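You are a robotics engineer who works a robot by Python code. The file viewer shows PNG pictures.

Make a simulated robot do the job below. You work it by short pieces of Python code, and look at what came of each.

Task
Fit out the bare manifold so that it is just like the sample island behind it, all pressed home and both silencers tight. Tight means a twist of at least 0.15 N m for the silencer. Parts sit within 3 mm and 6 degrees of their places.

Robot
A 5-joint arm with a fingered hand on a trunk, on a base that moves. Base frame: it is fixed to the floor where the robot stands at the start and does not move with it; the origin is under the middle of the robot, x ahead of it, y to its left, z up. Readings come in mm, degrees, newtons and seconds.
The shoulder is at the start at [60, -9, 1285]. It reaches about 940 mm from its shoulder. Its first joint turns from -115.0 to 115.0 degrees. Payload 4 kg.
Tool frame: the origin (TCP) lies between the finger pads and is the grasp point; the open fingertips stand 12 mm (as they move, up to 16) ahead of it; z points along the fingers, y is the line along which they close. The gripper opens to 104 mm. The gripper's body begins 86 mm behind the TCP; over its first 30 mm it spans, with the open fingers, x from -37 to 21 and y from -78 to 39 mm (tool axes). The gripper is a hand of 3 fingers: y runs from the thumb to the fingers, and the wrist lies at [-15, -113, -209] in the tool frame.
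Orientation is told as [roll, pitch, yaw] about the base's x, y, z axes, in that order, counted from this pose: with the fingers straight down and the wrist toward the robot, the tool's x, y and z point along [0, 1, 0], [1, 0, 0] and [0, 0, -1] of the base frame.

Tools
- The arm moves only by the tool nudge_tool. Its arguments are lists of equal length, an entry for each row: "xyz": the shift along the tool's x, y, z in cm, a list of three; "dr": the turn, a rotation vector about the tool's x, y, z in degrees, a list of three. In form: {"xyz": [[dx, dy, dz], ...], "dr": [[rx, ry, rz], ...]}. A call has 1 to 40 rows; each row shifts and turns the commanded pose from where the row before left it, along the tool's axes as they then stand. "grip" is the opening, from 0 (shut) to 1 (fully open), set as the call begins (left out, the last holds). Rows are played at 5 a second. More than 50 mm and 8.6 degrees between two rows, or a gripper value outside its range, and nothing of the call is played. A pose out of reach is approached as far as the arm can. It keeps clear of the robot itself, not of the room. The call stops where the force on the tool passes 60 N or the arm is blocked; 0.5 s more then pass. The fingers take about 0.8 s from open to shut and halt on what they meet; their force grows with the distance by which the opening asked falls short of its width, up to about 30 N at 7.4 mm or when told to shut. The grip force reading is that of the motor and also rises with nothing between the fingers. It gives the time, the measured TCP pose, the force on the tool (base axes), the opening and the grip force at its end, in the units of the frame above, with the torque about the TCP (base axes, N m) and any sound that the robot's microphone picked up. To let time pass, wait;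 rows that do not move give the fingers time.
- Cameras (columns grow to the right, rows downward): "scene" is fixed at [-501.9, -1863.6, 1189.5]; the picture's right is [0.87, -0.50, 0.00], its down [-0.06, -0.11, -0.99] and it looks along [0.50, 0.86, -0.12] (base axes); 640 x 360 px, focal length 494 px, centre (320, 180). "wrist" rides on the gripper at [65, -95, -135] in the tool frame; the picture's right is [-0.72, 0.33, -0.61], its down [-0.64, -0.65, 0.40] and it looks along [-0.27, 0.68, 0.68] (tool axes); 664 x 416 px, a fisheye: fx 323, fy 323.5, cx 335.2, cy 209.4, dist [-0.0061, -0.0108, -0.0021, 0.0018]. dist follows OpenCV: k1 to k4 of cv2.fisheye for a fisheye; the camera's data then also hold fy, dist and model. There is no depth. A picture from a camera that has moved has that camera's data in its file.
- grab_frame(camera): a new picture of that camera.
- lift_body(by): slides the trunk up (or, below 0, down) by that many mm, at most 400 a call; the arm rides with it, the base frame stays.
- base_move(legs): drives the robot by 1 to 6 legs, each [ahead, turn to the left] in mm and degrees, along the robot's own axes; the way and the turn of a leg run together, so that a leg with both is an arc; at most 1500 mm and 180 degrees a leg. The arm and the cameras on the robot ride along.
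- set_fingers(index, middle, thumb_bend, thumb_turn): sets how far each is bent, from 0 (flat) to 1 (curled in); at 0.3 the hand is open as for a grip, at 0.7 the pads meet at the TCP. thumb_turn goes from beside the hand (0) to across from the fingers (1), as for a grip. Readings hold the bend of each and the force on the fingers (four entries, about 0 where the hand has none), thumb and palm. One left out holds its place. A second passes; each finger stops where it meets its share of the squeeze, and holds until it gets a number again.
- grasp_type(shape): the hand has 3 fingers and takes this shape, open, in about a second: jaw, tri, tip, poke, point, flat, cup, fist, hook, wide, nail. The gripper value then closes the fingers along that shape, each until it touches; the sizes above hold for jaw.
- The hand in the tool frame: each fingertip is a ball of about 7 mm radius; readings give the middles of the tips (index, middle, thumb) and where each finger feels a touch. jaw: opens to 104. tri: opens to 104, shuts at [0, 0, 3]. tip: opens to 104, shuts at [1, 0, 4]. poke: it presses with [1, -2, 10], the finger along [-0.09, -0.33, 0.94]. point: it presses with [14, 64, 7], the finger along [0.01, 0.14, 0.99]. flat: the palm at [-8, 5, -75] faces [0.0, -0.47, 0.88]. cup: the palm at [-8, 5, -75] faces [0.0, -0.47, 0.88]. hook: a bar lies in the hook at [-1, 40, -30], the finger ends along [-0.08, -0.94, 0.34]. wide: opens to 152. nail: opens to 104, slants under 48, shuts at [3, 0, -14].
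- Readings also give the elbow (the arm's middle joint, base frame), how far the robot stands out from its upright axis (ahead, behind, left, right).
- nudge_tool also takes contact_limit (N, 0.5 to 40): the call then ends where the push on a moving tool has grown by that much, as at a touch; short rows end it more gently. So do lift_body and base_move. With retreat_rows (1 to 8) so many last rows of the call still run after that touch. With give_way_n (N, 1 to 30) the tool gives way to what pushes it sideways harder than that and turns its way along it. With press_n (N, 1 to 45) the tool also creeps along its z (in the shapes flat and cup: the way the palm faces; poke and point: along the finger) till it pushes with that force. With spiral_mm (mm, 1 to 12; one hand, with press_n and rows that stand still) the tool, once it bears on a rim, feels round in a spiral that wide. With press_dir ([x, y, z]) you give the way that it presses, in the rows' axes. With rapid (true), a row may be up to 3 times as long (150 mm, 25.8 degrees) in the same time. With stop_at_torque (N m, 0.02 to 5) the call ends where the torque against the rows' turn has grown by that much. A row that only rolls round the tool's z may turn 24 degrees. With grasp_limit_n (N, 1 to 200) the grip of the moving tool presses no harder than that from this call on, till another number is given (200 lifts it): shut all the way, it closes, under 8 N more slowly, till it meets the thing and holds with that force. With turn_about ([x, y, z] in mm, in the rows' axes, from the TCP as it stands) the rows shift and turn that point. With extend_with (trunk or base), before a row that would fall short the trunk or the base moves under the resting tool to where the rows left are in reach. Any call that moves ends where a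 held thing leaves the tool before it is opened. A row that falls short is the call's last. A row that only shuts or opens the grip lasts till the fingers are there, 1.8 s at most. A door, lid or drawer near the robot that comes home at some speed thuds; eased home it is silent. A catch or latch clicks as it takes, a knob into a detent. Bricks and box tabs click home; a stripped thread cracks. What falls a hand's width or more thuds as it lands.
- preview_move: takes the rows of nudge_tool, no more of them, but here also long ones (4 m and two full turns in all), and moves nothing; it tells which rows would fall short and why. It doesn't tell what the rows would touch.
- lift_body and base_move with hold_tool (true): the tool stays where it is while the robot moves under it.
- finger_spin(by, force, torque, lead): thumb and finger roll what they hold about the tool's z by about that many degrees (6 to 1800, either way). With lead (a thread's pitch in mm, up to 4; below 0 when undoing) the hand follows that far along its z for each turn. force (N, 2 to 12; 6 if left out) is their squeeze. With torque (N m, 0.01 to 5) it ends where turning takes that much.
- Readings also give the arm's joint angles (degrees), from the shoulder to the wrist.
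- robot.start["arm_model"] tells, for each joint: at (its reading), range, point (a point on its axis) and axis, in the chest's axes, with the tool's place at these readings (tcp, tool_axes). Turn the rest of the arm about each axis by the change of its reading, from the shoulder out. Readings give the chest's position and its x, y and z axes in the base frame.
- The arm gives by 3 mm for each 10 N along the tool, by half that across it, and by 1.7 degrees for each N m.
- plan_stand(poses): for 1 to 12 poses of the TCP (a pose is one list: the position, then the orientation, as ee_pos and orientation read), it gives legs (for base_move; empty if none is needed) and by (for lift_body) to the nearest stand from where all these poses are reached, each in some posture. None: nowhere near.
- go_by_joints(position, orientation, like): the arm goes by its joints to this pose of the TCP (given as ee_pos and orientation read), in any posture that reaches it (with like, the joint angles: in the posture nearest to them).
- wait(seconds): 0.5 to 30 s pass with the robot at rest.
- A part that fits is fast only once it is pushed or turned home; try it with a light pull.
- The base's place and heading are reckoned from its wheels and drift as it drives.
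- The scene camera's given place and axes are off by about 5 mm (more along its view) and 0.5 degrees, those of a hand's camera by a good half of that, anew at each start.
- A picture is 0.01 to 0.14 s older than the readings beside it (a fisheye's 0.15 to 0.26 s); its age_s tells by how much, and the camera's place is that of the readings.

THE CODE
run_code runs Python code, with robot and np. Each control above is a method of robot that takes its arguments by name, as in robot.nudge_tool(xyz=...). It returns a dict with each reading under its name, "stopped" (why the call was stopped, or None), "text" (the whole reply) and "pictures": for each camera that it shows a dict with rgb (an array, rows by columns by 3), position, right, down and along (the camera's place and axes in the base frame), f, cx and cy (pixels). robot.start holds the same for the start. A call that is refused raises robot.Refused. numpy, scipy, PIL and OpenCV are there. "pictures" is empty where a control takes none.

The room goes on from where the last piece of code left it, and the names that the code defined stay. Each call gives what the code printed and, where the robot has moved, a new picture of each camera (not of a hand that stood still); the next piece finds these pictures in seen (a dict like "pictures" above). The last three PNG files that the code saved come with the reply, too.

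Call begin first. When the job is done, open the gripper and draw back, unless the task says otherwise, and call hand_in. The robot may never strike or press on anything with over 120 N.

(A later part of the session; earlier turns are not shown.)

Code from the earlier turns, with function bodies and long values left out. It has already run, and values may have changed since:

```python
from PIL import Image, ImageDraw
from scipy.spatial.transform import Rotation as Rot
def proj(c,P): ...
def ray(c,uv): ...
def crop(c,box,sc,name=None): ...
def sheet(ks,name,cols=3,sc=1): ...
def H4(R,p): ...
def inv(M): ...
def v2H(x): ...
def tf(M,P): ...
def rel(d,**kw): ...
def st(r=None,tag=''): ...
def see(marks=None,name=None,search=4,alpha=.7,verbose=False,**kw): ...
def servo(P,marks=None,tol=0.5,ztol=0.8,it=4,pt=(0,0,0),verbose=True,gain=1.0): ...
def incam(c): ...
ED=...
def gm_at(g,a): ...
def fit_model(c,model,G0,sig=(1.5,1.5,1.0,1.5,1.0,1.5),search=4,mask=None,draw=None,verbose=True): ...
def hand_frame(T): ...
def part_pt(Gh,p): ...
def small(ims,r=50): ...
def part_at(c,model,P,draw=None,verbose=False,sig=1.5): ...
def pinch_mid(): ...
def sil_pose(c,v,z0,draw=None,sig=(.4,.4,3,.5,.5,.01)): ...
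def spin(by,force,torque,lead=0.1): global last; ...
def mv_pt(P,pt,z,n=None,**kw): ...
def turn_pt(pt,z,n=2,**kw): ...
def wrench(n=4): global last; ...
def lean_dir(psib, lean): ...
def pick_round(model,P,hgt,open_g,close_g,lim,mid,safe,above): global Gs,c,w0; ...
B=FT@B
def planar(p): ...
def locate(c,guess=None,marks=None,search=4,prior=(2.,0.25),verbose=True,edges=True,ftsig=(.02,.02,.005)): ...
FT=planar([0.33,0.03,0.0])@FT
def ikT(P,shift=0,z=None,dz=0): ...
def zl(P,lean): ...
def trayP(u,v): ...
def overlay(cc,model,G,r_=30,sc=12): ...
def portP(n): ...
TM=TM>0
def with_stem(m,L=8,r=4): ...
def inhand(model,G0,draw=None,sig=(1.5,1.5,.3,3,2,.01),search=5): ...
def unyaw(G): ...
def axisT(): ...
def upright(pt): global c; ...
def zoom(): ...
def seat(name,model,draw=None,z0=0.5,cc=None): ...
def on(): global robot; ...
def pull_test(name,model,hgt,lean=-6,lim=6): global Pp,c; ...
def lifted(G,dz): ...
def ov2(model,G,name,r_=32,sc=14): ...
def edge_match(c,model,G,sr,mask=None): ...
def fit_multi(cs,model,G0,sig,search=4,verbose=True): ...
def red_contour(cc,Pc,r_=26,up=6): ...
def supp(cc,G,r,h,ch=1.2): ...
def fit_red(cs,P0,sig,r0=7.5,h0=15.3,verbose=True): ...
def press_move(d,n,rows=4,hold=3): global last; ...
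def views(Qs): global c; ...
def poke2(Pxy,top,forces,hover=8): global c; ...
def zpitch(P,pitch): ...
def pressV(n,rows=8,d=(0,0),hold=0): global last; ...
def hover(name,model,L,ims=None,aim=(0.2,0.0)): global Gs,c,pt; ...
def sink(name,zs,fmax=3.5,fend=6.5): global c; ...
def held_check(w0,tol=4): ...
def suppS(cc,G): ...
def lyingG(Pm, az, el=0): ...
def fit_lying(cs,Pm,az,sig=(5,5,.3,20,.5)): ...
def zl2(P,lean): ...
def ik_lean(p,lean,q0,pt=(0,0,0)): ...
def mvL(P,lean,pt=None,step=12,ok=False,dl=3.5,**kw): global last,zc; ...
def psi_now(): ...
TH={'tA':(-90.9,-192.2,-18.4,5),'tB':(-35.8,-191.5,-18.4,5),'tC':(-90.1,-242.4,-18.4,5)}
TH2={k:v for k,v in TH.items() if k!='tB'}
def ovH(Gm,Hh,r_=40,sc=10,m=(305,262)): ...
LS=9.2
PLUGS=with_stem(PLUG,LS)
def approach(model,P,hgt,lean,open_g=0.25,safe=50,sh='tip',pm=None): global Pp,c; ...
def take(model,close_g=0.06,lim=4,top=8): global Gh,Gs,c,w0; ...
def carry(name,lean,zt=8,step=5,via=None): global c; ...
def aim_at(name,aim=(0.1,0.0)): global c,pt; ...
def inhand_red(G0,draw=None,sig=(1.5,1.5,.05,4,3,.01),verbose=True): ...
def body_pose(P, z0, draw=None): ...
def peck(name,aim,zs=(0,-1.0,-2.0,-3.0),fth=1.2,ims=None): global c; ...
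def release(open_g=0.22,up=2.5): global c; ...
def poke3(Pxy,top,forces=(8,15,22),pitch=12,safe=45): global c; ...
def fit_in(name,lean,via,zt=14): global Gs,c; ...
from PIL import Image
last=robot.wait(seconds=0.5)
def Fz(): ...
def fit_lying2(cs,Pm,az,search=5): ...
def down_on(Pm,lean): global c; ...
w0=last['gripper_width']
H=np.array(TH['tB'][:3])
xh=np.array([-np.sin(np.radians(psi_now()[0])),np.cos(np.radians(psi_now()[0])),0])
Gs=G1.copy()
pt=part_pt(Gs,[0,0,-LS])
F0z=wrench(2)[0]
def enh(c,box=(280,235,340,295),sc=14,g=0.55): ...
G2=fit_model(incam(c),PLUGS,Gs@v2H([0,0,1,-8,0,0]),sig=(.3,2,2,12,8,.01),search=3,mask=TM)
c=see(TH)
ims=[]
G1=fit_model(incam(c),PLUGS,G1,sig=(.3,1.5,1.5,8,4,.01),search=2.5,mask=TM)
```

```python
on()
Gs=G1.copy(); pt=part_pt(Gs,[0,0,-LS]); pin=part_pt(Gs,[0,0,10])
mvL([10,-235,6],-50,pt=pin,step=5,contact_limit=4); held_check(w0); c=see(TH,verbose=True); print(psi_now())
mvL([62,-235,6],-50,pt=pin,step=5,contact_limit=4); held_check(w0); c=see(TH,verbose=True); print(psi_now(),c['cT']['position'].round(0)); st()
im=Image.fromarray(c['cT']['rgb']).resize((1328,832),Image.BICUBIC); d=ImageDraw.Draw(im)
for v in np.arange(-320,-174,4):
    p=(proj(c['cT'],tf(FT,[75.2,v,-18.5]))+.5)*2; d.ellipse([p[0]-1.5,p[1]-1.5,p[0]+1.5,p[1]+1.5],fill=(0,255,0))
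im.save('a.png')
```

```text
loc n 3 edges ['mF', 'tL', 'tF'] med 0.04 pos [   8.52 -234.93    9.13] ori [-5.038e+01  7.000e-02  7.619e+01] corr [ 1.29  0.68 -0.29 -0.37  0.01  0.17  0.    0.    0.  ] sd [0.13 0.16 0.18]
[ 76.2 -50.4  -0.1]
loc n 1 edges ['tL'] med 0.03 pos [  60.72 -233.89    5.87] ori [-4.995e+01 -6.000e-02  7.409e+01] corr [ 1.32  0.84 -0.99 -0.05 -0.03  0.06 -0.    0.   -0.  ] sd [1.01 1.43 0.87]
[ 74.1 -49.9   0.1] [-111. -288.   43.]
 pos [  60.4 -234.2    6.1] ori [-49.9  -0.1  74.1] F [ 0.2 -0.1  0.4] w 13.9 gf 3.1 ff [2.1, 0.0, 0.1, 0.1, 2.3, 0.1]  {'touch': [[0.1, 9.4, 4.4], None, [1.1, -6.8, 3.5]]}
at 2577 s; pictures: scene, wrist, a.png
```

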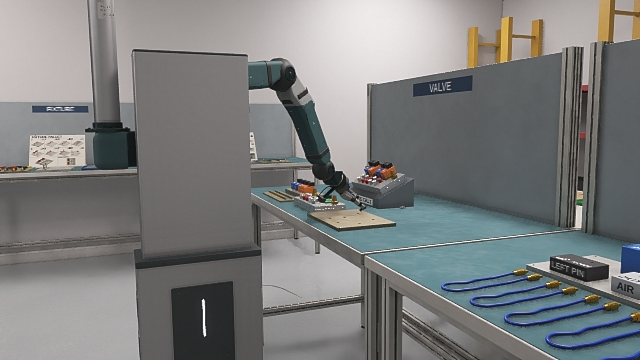

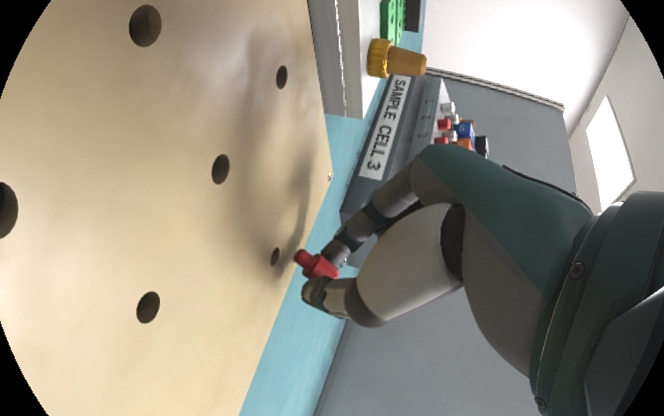

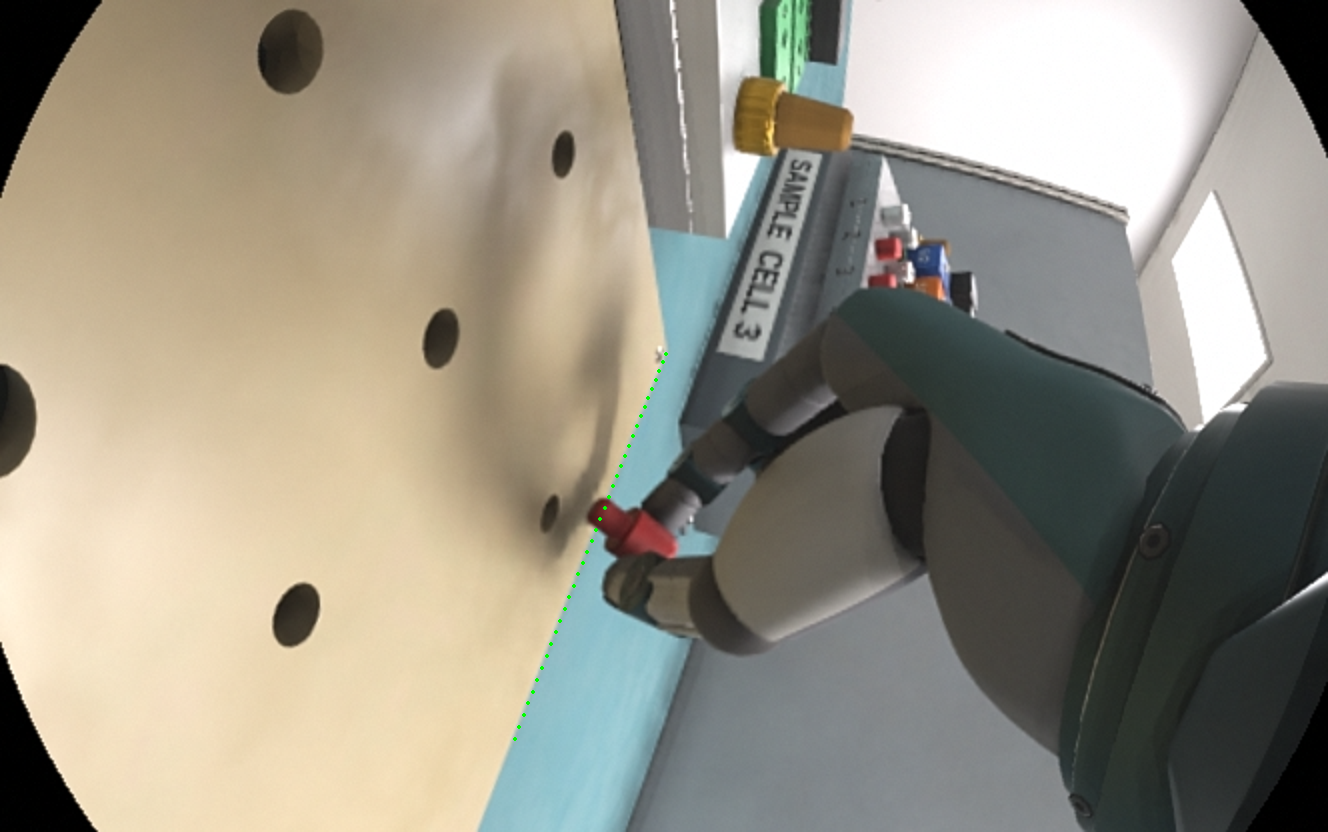

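```python
on()
cc=c['cT']; TH3={}
for i,uv in enumerate(np.array([[290,50],[562,153],[440,338],[550,513],[296,614]])/2):
    d=ray(cc,uv[None])[0]; P=cc['position']+d*(-18.4-cc['position'][2])/d[2]
    a=round((P[0]+90.9)/55.1); b=round(-(P[1]+192.2)/50.2); Q=np.array([-90.9,-192.2])+a*np.array([55.1,.7])+b*np.array([.8,-50.2]); print(P.round(1),Q.round(1))
    if np.linalg.norm(P[:2]-Q)<7: TH3[f'h{a}{b}']=(Q[0],Q[1],-18.4,4.7)
c=see(TH3,verbose=True,alpha=0); print(c['res'])
```

```text
[ -89.9 -242.   -18.4] [ -90.1 -242.4]
[ -36.  -191.7  -18.4] [ -35.8 -191.5]
[ -35.4 -241.5  -18.4] [ -35.  -241.7]
[  39.5 -240.2  -18.4] [  20.1 -241. ]
[ -35.  -290.8  -18.4] [ -34.2 -291.9]
loc n 3 edges ['tL'] med 0.04 pos [  60.1  -234.31    6.24] ori [-49.85   0.13  74.37] corr [-0.41 -0.05  0.22 -0.2   0.11  0.29 -0.    0.   -0.  ] sd [0.14 0.21 0.25]
{'h10': [0.1, 0.0], 'h11': [-0.07, -0.04], 'h12': [0.04, 0.02], 'tL': (0.03, 18)}
at 2578 s; pictures: scene, wrist
```

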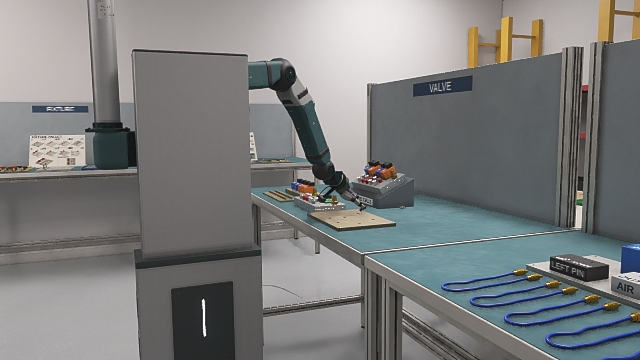

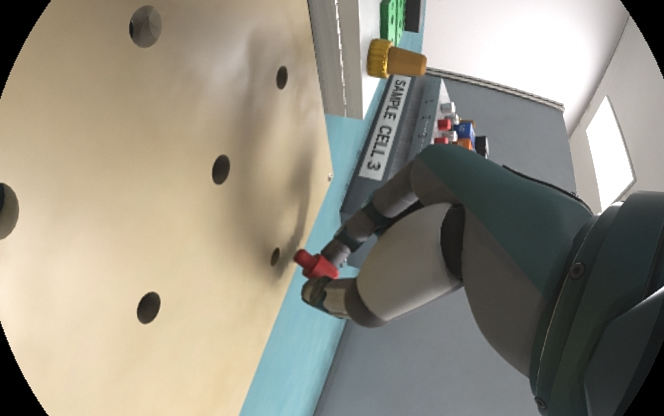

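```python
on()
TH3.pop('h01',None); c=see(TH3,alpha=1)
mvL([101,-235,6],-50,pt=pin,step=4,contact_limit=4); held_check(w0); c=see(TH3,verbose=True); print(psi_now())
Gs=fit_model(incam(c),PLUGS,Gs,sig=(.3,1.5,1.5,8,4,.01),search=2.5,mask=TM); pt=part_pt(Gs,[0,0,-LS]); pin=part_pt(Gs,[0,0,10]); print('pin',pin.round(2),'tip',pt.round(2),tf(c['T'],pt).round(1),axisT().round(2))
ims=[overlay(incam(c),PLUGS,Gs,r_=40,sc=8)]
p=tf(c['T'],pt); rel([87.5-p[0],0,-22.5-p[2]],step=1.5,contact_limit=2.5); held_check(w0); c=see(TH3,verbose=True); st(); print(tf(c['T'],pt).round(1),tf(c['T'],pin).round(1))
ims.append(overlay(incam(c),PLUGS,Gs,r_=40,sc=8)); sheet(ims,'a.png',2)
```

```text
loc n 2 edges ['mB', 'tL', 'tB'] med 0.05 pos [  98.73 -234.01    8.11] ori [-50.09   0.13  72.92] corr [ 0.31  0.45 -0.19 -0.12  0.05 -0.15  0.    0.    0.  ] sd [0.08 0.15 0.07]
[ 72.9 -50.1  -0.1]
fit [-0.16, 10.38, -3.17, 68.79, 75.7, -63.41] n 83 / 126 med px 0.24 sd [0.28, 0.21, 0.17, 0.8, 0.82, 0.01]
pin [0.46 0.73 4.05] tip [19.51 -0.98  2.37] [  88.2 -231.8   -8.4] [ 0.7  -0.12  0.7 ]
loc n 2 edges ['tL', 'tB'] med 0.06 pos [  97.82 -233.55   -6.91] ori [-50.06   0.17  73.09] corr [ 0.22  0.8  -0.61 -0.15  0.09  0.13  0.    0.    0.  ] sd [0.07 0.2  0.07]
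 pos [  97.6 -233.8   -6.8] ori [-50.1   0.   73.1] F [-0.2  0.   0. ] w 13.9 gf 3.1 ff [2.2, 0.1, 0.1, 0.0, 2.3, 0.0]  {'touch': [[0.1, 8.5, 4.7], None, [1.2, -8.0, 4.4]]}
[  87.3 -231.4  -23.4] [ 100.7 -233.7   -9.9]
at 2584 s; pictures: scene, wrist, a.png
```

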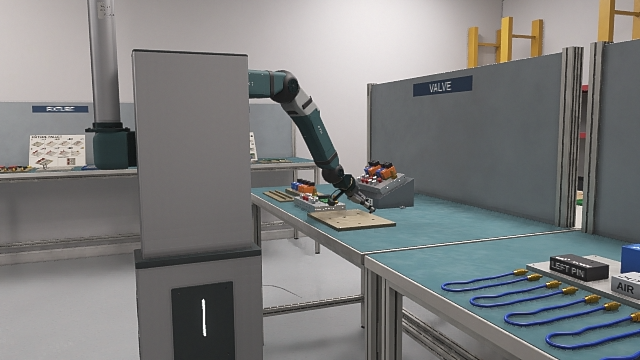

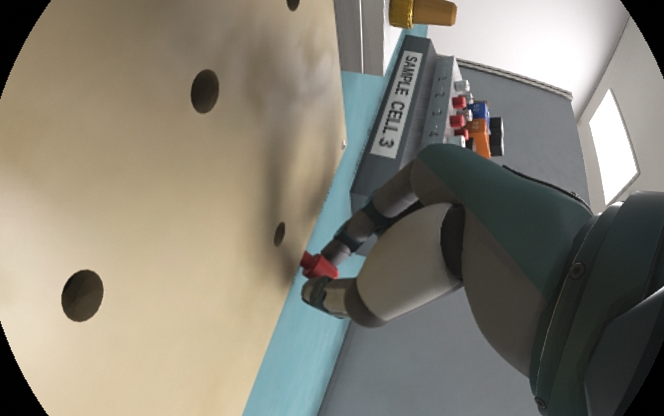

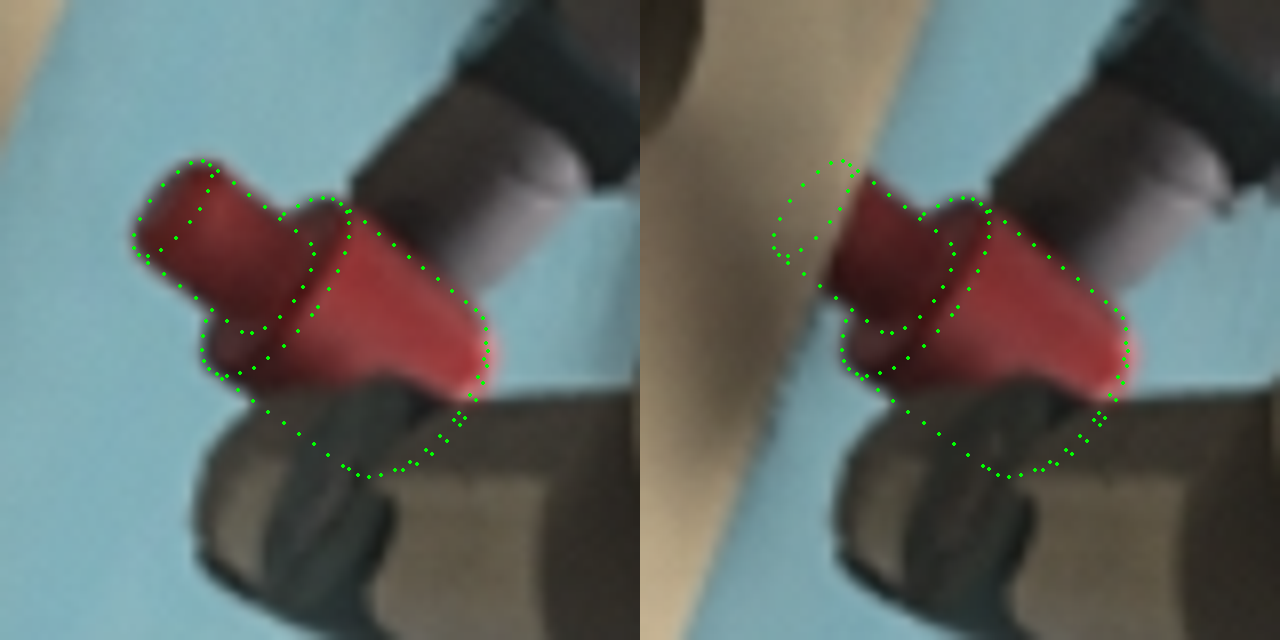

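```python
on()
def rotpin(G,deg):
    # turn the held part about the closing line through its pinch point (stem towards +z tool)
    Hf=hand_frame(np.eye(4)); Mt=Hf@G; p=tf(Mt,[0,0,10]); R=Rot.from_rotvec([0,-np.radians(deg),0]).as_matrix()
    return inv(Hf)@H4(R,p-R@p)@Mt
print(part_pt(rotpin(Gs,20),[0,0,-LS]).round(1))
F0z=wrench(2)[0]; ims=[]; G45=Gs.copy()
for th in (47,54,61):
    t=np.radians(th); tg=np.array([80.2+19.2*np.cos(t)+3.9*np.sin(t),0,-22+19.2*np.sin(t)-3.9*np.cos(t)])
    p=tf(c['T'],pin); e=tg-p; e[1]=-e[0]*0.15
    rel(e,step=.7,hold=3); F=B[:3,:3]@np.array(last['mean force'])-F0z; c=see(TH3); print(th,tf(c['T'],pin).round(1),F.round(1),last['gripper_width'],last.get('touch'))
    ims.append(overlay(incam(c),PLUGS,rotpin(G45,th-45),r_=36,sc=8))
    if np.linalg.norm(F)>2.5 or last['grip_force']<1.5: break
sheet(ims,'a.png',3)
```

```text
[18.9 -1.   9. ]
47 [  97.  -233.4  -10.5] [-0.1 -0.1 -0.3] 13.9 [[0.5, 9.2, 5.1], None, [1.3, -6.9, 3.8]]
54 [  93.8 -232.9   -8.9] [-0.2  0.2 -0.1] 13.9 [[0.6, 8.9, 5.4], None, [1.4, -7.2, 4.1]]
61 [  93.1 -233.    -7. ] [ 0.1 -0.   0.3] 13.9 [[-0.2, 8.6, 4.9], None, [1.3, -7.9, 4.3]]
at 2592 s; pictures: scene, wrist, a.png
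```

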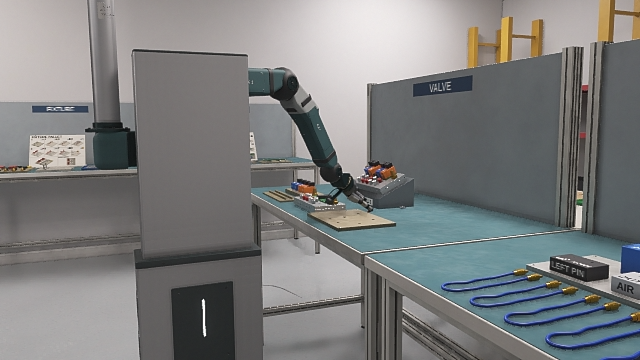

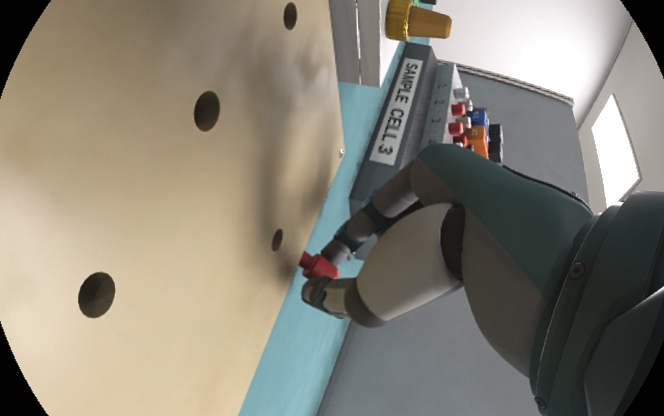

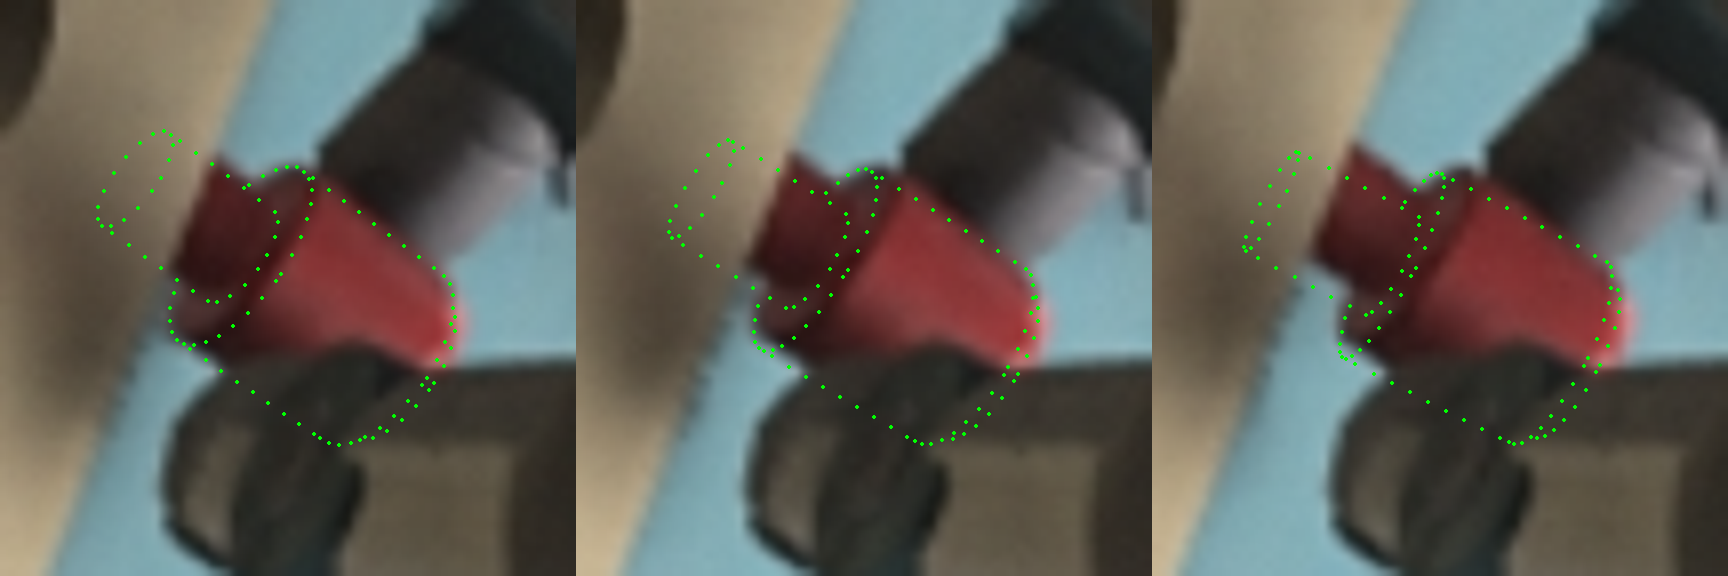

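```python
on(); ims=[]
for u,z in ((94,-10),(92.3,-10),(90.7,-9.7),(89.2,-9.3),(87.8,-8.6),(86.4,-7.8)):
    p=tf(c['T'],pin); e=np.array([u,0,z])-p; e[1]=-e[0]*0.15
    rel(e,step=.7,hold=3); F=B[:3,:3]@np.array(last['mean force'])-F0z; c=see(TH3); print(tf(c['T'],pin).round(1),F.round(1),last['gripper_width'],last.get('touch'))
    ims.append(overlay(incam(c),PLUGS,G45,r_=36,sc=8))
    if np.linalg.norm(F)>1.0 or last['grip_force']<1.5: break
sheet(ims,'a.png',3)
```

```text
[  94.4 -233.4   -8.7] [ 0.  -0.3  0. ] 13.9 [[0.0, 9.4, 5.5], None, [1.1, -6.6, 4.4]]
[  91.9 -234.2  -10. ] [ 0.2 -0.1  0. ] 13.9 [[0.0, 9.0, 5.1], None, [-0.2, -7.3, 3.9]]
[  90.5 -233.6   -9.4] [-0.2 -0.2 -0.2] 13.9 [[0.7, 8.7, 4.8], None, [0.4, -7.0, 3.8]]
[  90.  -233.    -8.7] [ 0.  -0.1 -0. ] 13.9 [[-0.4, 8.6, 4.6], None, [-0.4, -7.0, 5.1]]
[  86.9 -232.3   -9.3] [ 0.3 -0.1 -0.1] 14.0 [[0.1, 7.9, 5.4], None, [0.1, -6.3, 4.0]]
[  86.9 -233.    -7.7] [ 0.1 -0.  -0.2] 14.0 [[0.6, 7.8, 4.7], None, [0.6, -5.8, 4.1]]
at 2603 s; pictures: scene, wrist, a.png
```

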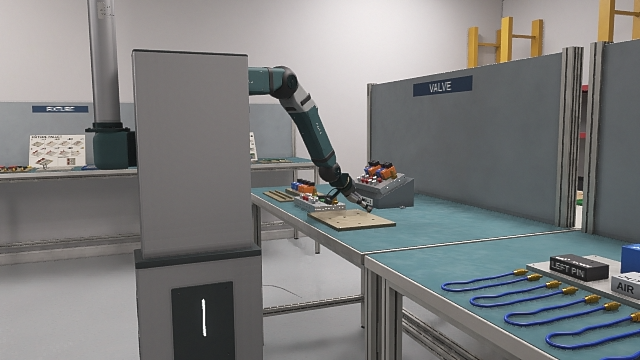

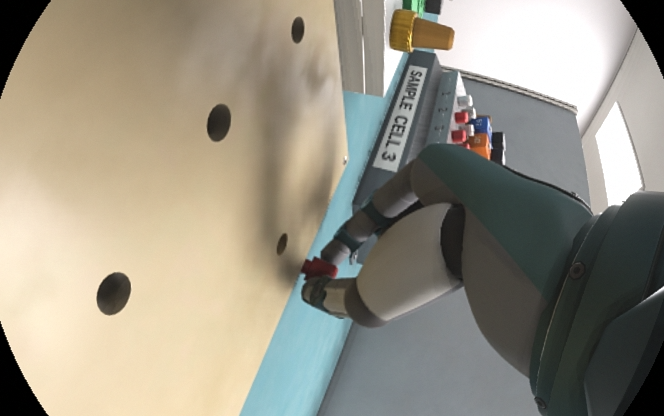

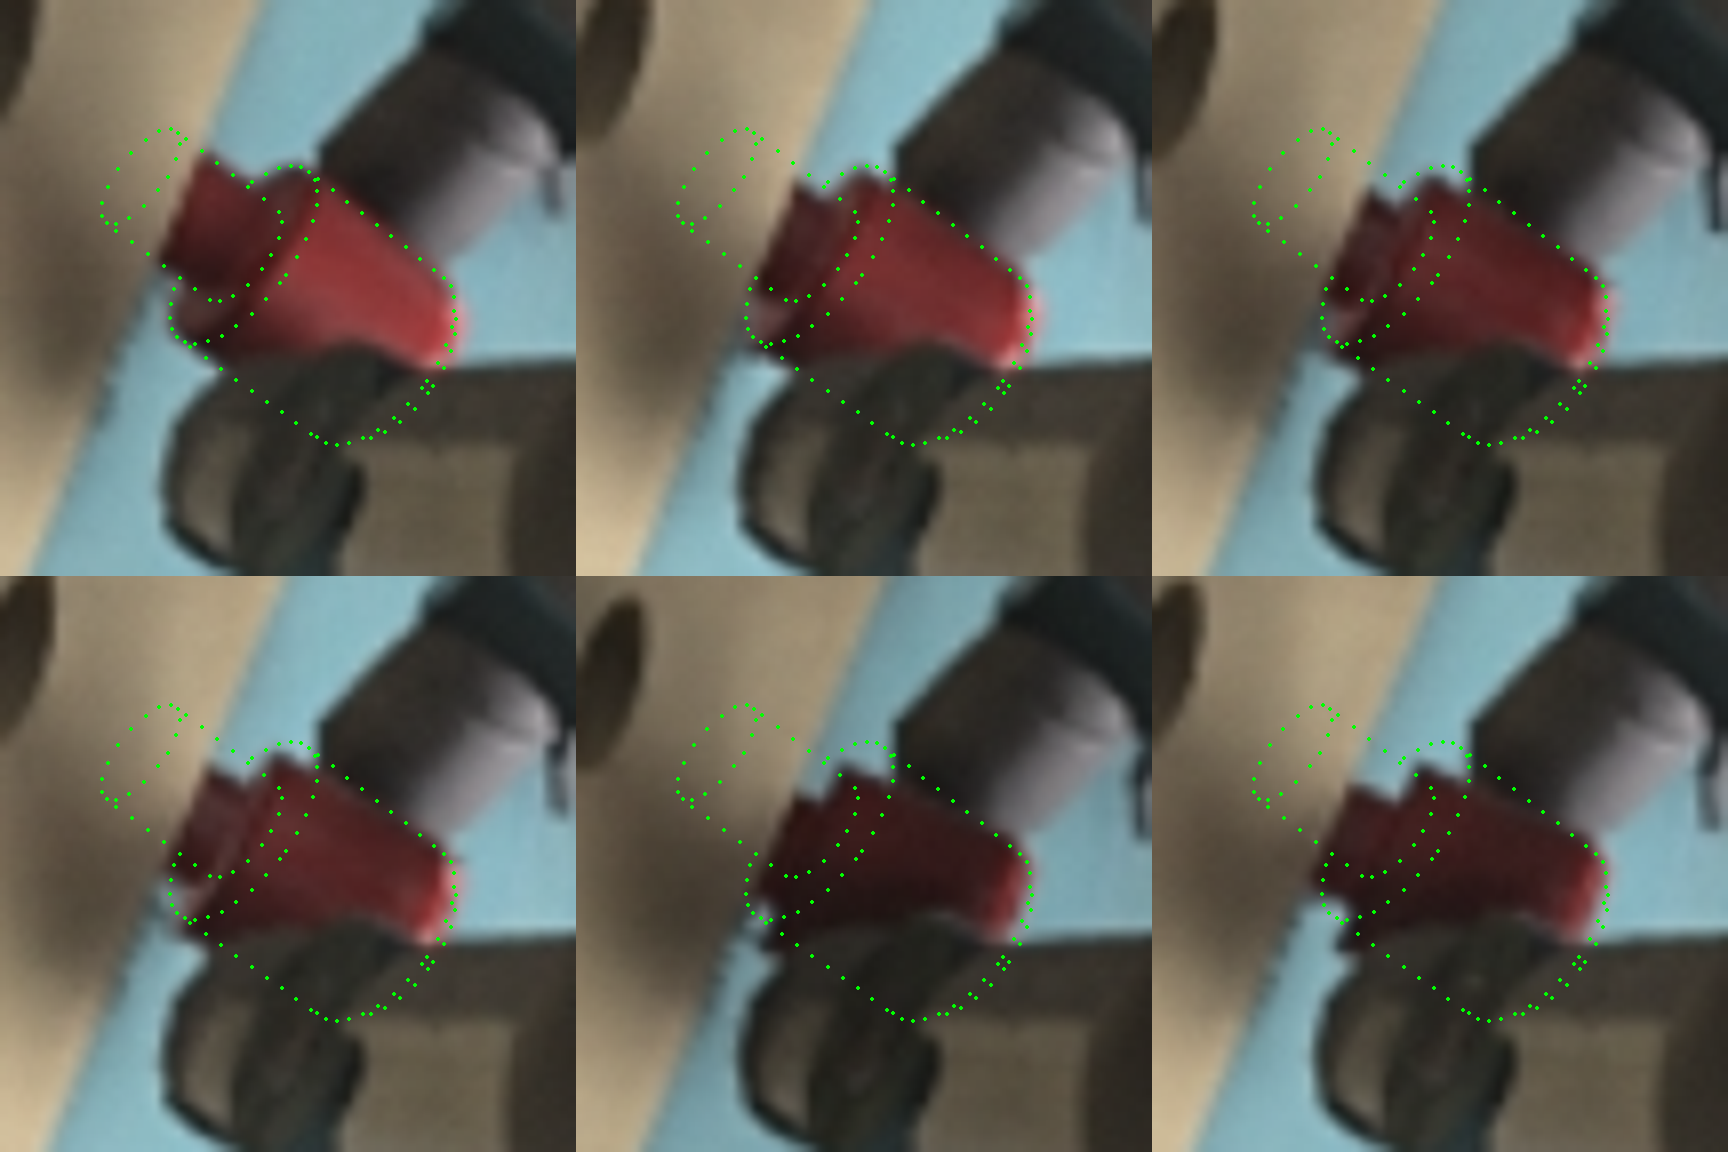

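```python
on(); ims=[]
for u,z in ((86.3,-5.5),(84.8,-4.8),(83.6,-4.5)):
    p=tf(c['T'],pin); e=np.array([u,0,z])-p; e[1]=-e[0]*0.15
    rel(e,step=.7,hold=3); F=B[:3,:3]@np.array(last['mean force'])-F0z; c=see(TH3); print(tf(c['T'],pin).round(1),F.round(1),last['gripper_width'],last.get('touch'))
    ims.append(overlay(incam(c),PLUGS,rotpin(G45,40),r_=36,sc=8))
    if np.linalg.norm(F)>1.0 or last['grip_force']<1.5: break
rel([2.5,0,0],step=.8); rel([0,0,11],step=1.5); held_check(w0); c=see(TH3)
Gs=fit_model(incam(c),PLUGS,rotpin(G45,36),sig=(.3,1.5,1.5,10,5,.01),search=4,mask=TM)
Gs=fit_model(incam(c),PLUGS,Gs,sig=(.3,1.5,1.5,10,5,.01),search=2.5,mask=TM); pt=part_pt(Gs,[0,0,-LS]); pin=part_pt(Gs,[0,0,10]); print('pin',pin.round(2),'tip',pt.round(2),tf(c['T'],pt).round(1),np.degrees(axisT()[:2]).round(1))
ims.append(overlay(incam(c),PLUGS,Gs,r_=36,sc=8)); sheet(ims,'a.png',2)
```

```text
[  86.2 -232.5   -5.9] [-0.  -0.3 -0.3] 14.0 [[-0.4, 7.9, 5.0], None, [-1.0, -6.3, 4.3]]
[  85.4 -231.9   -5.1] [ 0.6 -0.4  0.1] 14.2 [[-0.3, 9.7, 4.7], None, [-1.9, -5.7, 4.9]]
[  82.8 -231.4   -3.9] [ 0.1 -0.2 -0.1] 13.3 [[0.2, 8.4, 4.7], None, [0.7, -6.2, 3.9]]
fit [-0.8, 8.04, -8.59, 44.21, 47.02, -81.24] n 71 / 119 med px 0.29 sd [0.28, 0.22, 0.09, 0.68, 0.88, 0.01]
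fit [-0.8, 8.04, -8.57, 44.22, 46.96, -81.28] n 68 / 119 med px 0.32 sd [0.28, 0.22, 0.1, 0.7, 0.94, 0.01]
pin [-0.49 -0.54  3.35] tip [15.88 -1.04 13.36] [  82.3 -233.2  -10.9] [9.1 1.3]
at 2612 s; pictures: scene, wrist, a.png
```

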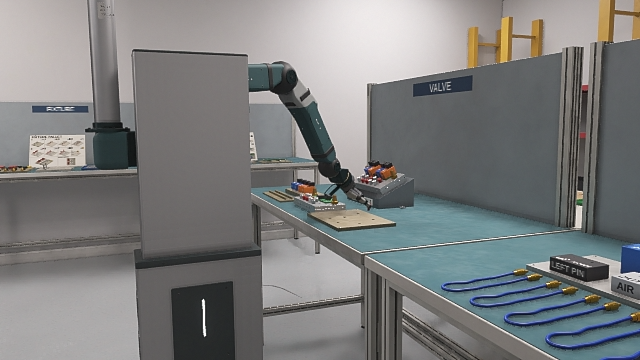

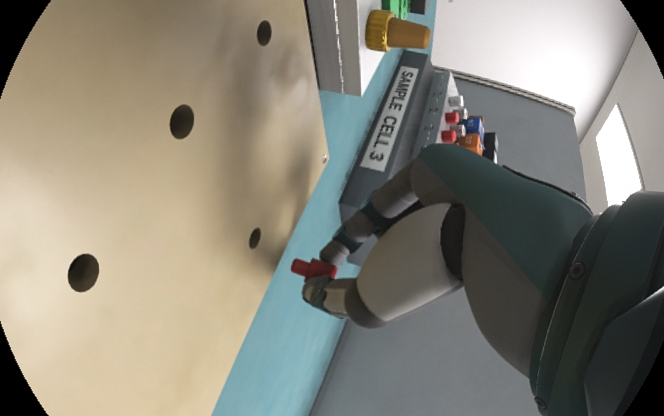

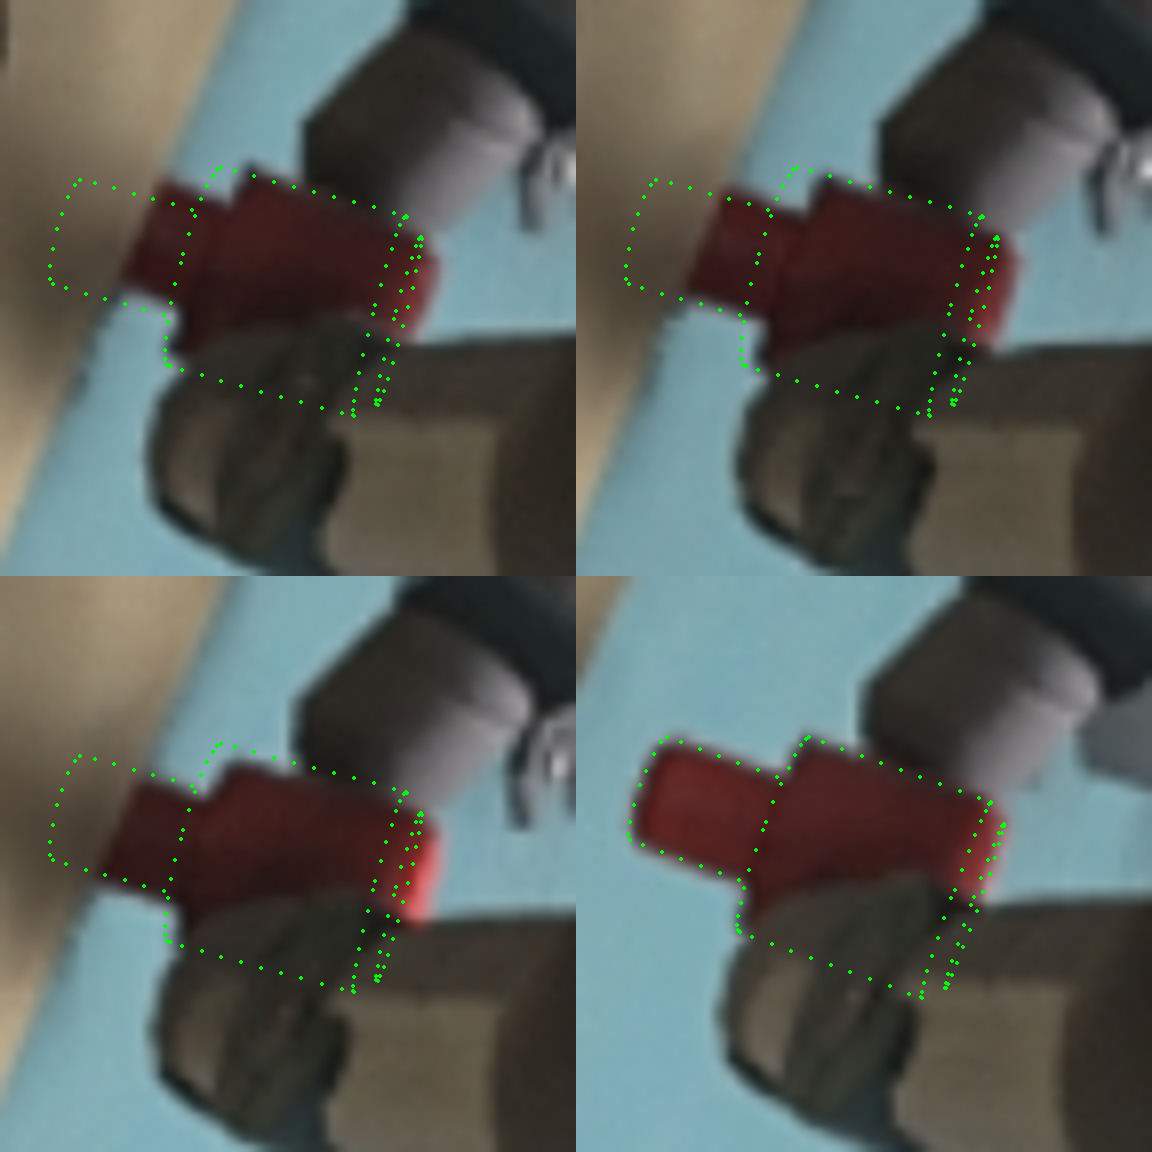

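```python
on()
mvL([20,-215,-10.5],-50,pt=pt,step=4); held_check(w0); c=see({**TH3,**TH}); 
mvL(H+[6,-3,9],-51,pt=pt,step=4); held_check(w0); c=see(TH,alpha=1,verbose=True)
Gs=fit_model(incam(c),PLUGS,Gs,sig=(.3,1.5,1.5,6,4,.01),search=2.5,mask=TM); pt=part_pt(Gs,[0,0,-LS]); pin=part_pt(Gs,[0,0,10]); print('pin',pin.round(2),'tip',pt.round(2),(tf(c['T'],pt)-H).round(1),np.degrees(axisT()[:2]).round(1))
ims=[ovH(Gs,H,sc=9)]
c=servo(H+[0,0,3.5],TH2,tol=.45,ztol=.8,pt=pt,gain=.6,it=5); ims.append(ovH(Gs,H,sc=9)); held_check(w0); sheet(ims,'a.png',2)
```

```text
Traceback (most recent call last):
  File "code225", line 2, in <module>
    mvL([20,-215,-10.5],-50,pt=pt,step=4); held_check(w0); c=see({**TH3,**TH});
                                           ~~~~~~~~~~^^^^
  File "code149", line 24, in held_check
    if last['gripper_width']<7 or last['grip_force']<1.5 or abs(last['gripper_width']-w0)>max(tol,4.2): raise Halt(f"grip changed {last['gripper_width']} {last['grip_force']}")
                                                                                                        ^^^^^^^^^^^^^^^^^^^^^^^^^^^^^^^^^^^^^^^^^^^^^^^^^^^^^^^^^^^^^^^^^^^^^^^^
Halt: grip changed 11.9 4.2
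at 2616 s; pictures: scene, wrist
```

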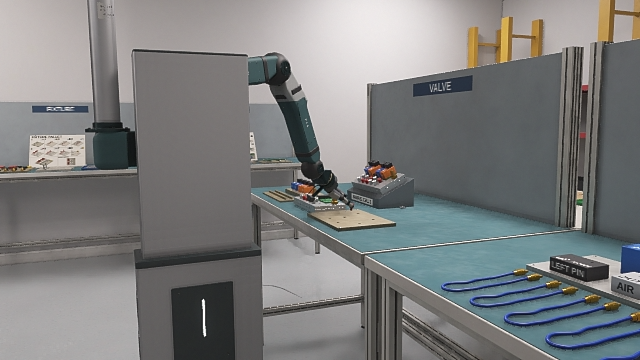

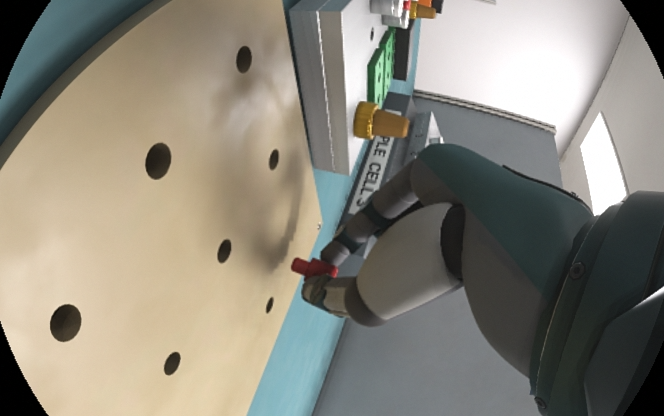

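```python
on(); w0=13.0; st()
c=see({**TH3,**TH}); 
mvL(H+[6,-3,9],-51,pt=pt,step=4); held_check(w0); c=see(TH,alpha=1,verbose=True)
Gs=fit_model(incam(c),PLUGS,Gs,sig=(.3,1.5,1.5,6,4,.01),search=2.5,mask=TM); pt=part_pt(Gs,[0,0,-LS]); pin=part_pt(Gs,[0,0,10]); print('pin',pin.round(2),'tip',pt.round(2),(tf(c['T'],pt)-H).round(1),np.degrees(axisT()[:2]).round(1))
ims=[ovH(Gs,H,sc=9)]
c=servo(H+[0,0,3.5],TH2,tol=.45,ztol=.8,pt=pt,gain=.6,it=5); ims.append(ovH(Gs,H,sc=9)); held_check(w0); sheet(ims,'a.png',2)
```

```text
pos [  21.6 -214.1   11.5] ori [-50.   -0.4  77.4] F [-0.   0.1  0.8] w 11.9 gf 4.2 ff [3.1, 0.1, 0.0, 0.0, 3.1, 0.1]  {'touch': [[0.5, 7.5, 5.7], None, [-0.3, -5.4, 3.5]]}
loc n 3 edges ['mF', 'mR', 'tL', 'tF'] med 0.06 pos [ -31.87 -194.86   11.56] ori [-50.92   0.26  81.3 ] corr [-1.8  -1.36  0.26 -0.26  0.02 -0.39  0.    0.    0.  ] sd [0.19 0.12 0.12]
fit [-1.59, 7.64, -8.25, 41.01, 44.72, -81.88] n 71 / 119 med px 0.32 sd [0.28, 0.22, 0.1, 0.67, 0.8, 0.01]
pin [-0.55 -1.2   2.53] tip [15.17 -1.96 13.52] [ 4.5 -5.5  9.7] [4.5 1.9]
  servo n 2 err [-4.82  5.62 -6.27] ori [-51.12   0.36  81.1 ]
  servo n 2 err [-2.79  2.9  -3.12] ori [-51.75   1.47  81.88]
  servo n 2 err [-1.09  1.32 -1.  ] ori [-51.65   2.02  82.28]
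  servo n 2 err [-0.8   0.08 -0.71] ori [-51.47   2.34  82.53]
  servo n 2 err [-0.07 -0.07  0.12] ori [-51.47   2.37  82.51]
at 2625 s; pictures: scene, wrist, a.png
```

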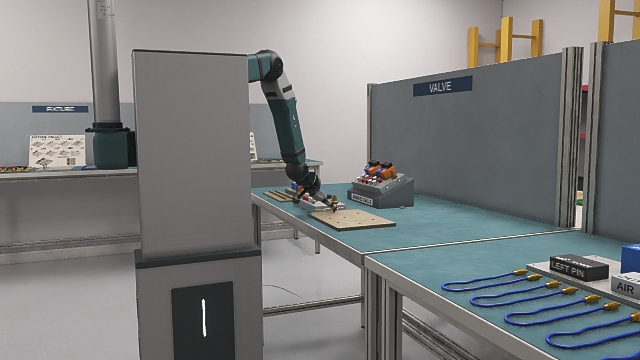

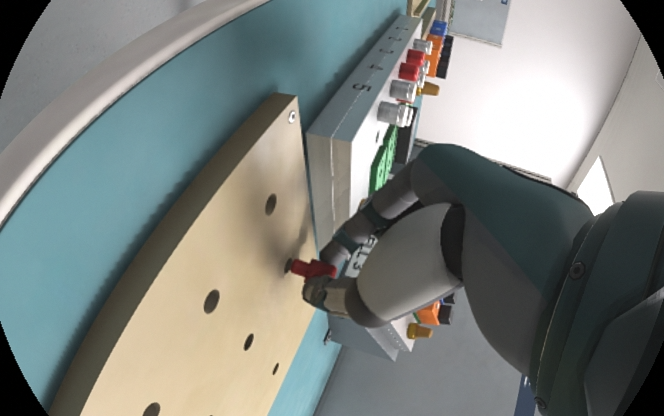

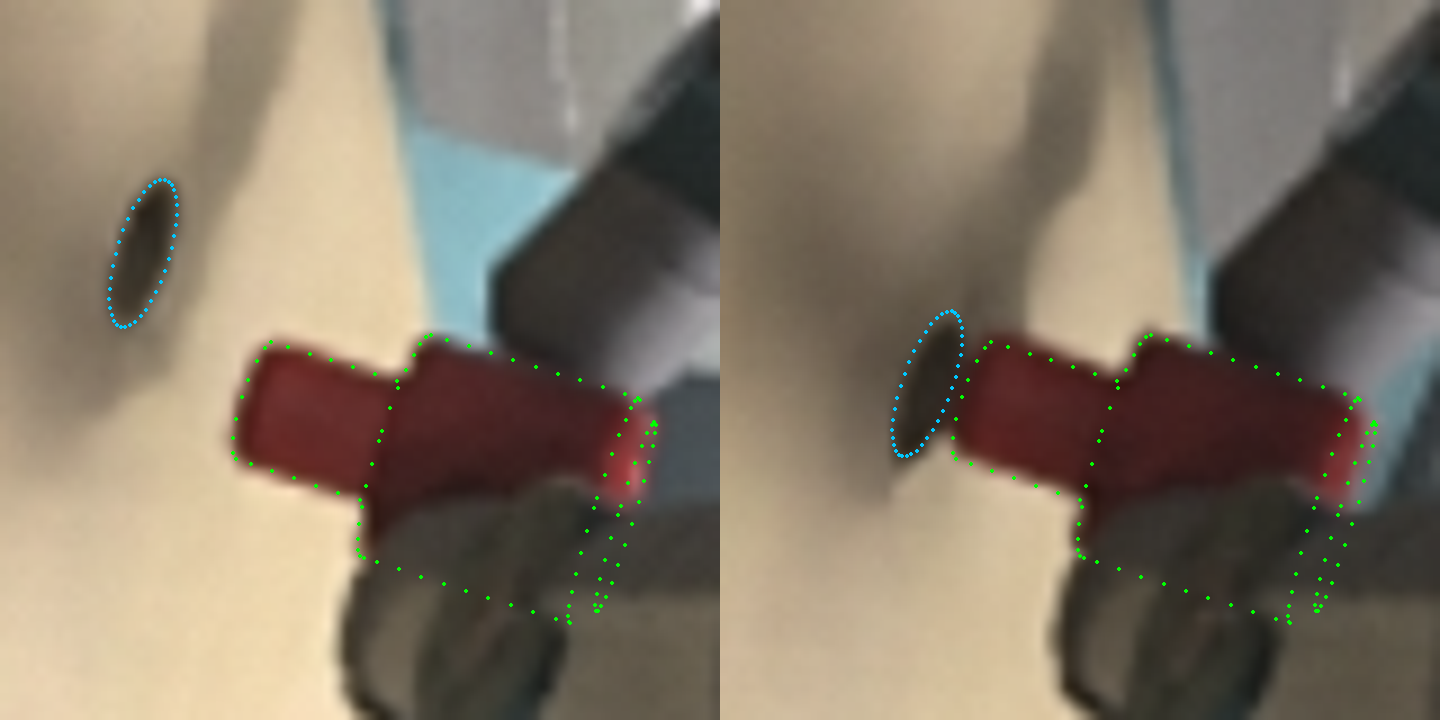

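```python
on()
Gs=lifted(Gs,-2.2); pt=part_pt(Gs,[0,0,-LS]); pin=part_pt(Gs,[0,0,10]); print(pin.round(2),pt.round(2),last.get('touch'))
c=servo(H+[0,0,2.8],TH2,tol=.45,ztol=.8,pt=pt,gain=.6,it=5); ims=[ovH(Gs,H,sc=7)]; held_check(w0)
F0z=wrench(2)[0]
for z in (1.2,0,-1.2,-2.5,-4,-5.5):
    p=tf(c['T'],pt); e=(H-p)[:2]*(.5 if z>-1 else 0.2)
    rel([e[0],e[1],H[2]+z-p[2]],step=.8,hold=3); F=B[:3,:3]@np.array(last['mean force'])-F0z
    c=see(TH2); print((tf(c['T'],pt)-H).round(2),F.round(1),last['grip_force']); ims.append(ovH(Gs,H,sc=7))
    if np.linalg.norm(F)>1.3: break
sheet(ims[-6:],'a.png',3)
```

```text
[-1.45  0.25  4.73] [14.27 -0.5  15.72] [[-0.1, 8.5, 5.2], None, [-0.3, -5.8, 4.2]]
  servo n 2 err [-2.51 -1.15  0.16] ori [-51.45   2.37  82.5 ]
  servo n 2 err [0.05 0.11 0.24] ori [-51.48   2.38  82.53]
[-0.05 -0.42  1.31] [-0.1 -0.3  1.3] 4.0
at 2629 s; pictures: scene, wrist, a.png
```

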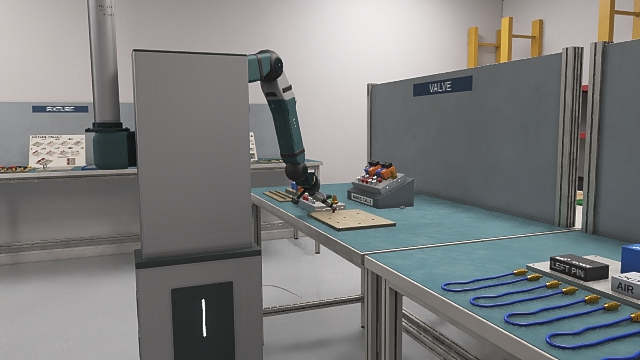

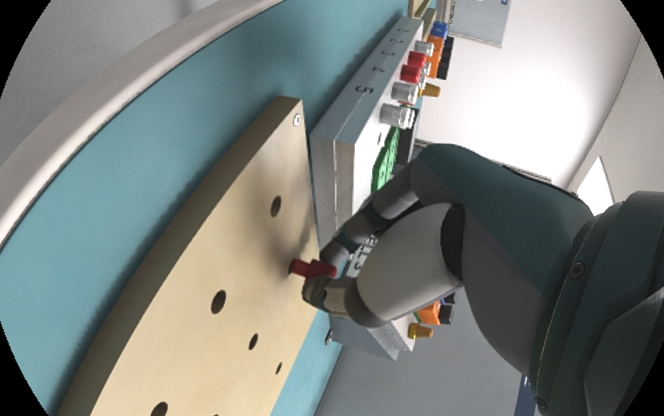

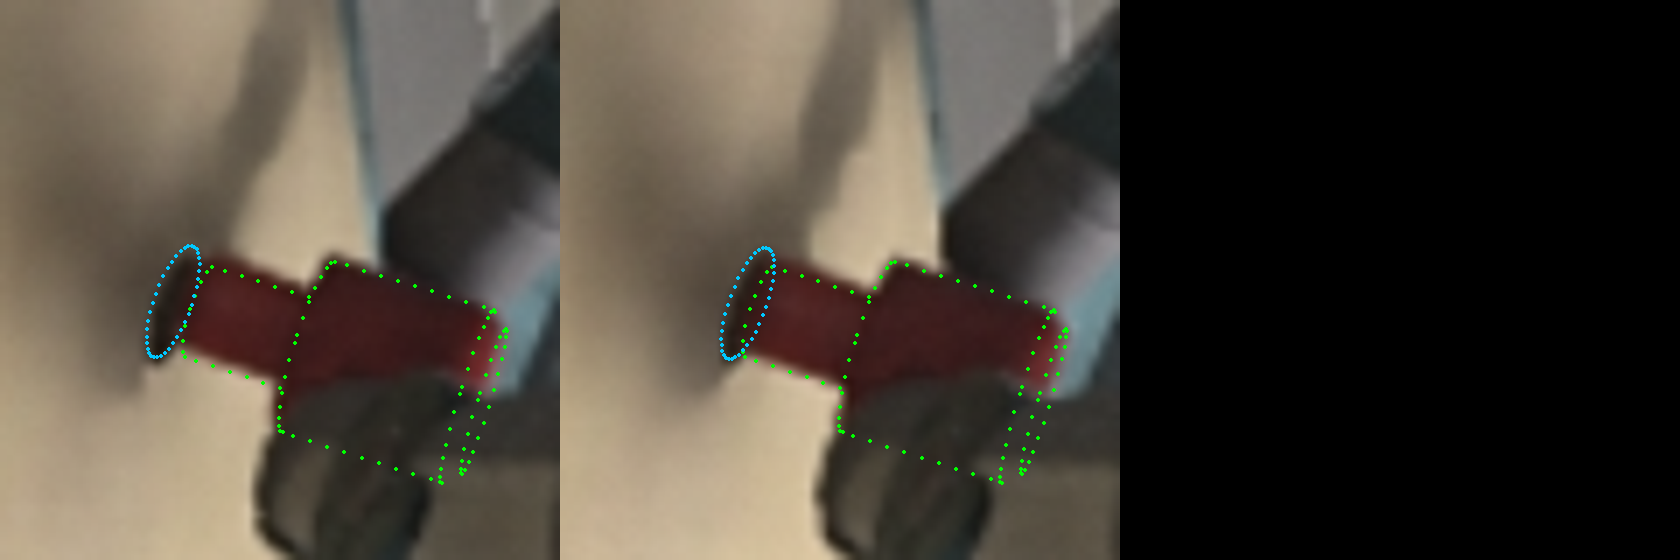

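```python
on()
def Fm(n=4):
    rel([0,0,0],hold=n); return B[:3,:3]@np.array(last['mean force'])
print('now',(wrench(2)[0]).round(2),'zero',F0z.round(2))
rel([0,0,2],step=.8); F1=wrench(2)[0]; c=see(TH2); print('up',F1.round(2),(tf(c['T'],pt)-H).round(2)); ims=[enh(c,(275,240,335,300),12)]
for k in range(4):
    rel([0,0,-0.8],step=.8,hold=4); F=B[:3,:3]@np.array(last['mean force'])-F1; c=see(TH2); print((tf(c['T'],pt)-H).round(2),F.round(2))
    if F[2]>1.2: break
ims.append(enh(c,(275,240,335,300),12)); sheet(ims,'a.png',2)
```

```text
now [-0.48 -0.45  1.3 ] zero [ 0.11  0.07 -0.15]
up [-0.27  0.02  0.12] [0.5  0.08 3.7 ]
[0.62 0.01 2.57] [ 0.28 -0.11 -0.36]
[0.69 0.02 2.55] [ 0.15 -0.15 -0.12]
[ 0.56 -0.37  1.77] [0.25 0.22 1.18]
[-0.21 -0.7   0.46] [-0.07 -0.6   0.36]
at 2639 s; pictures: scene, wrist, a.png
```

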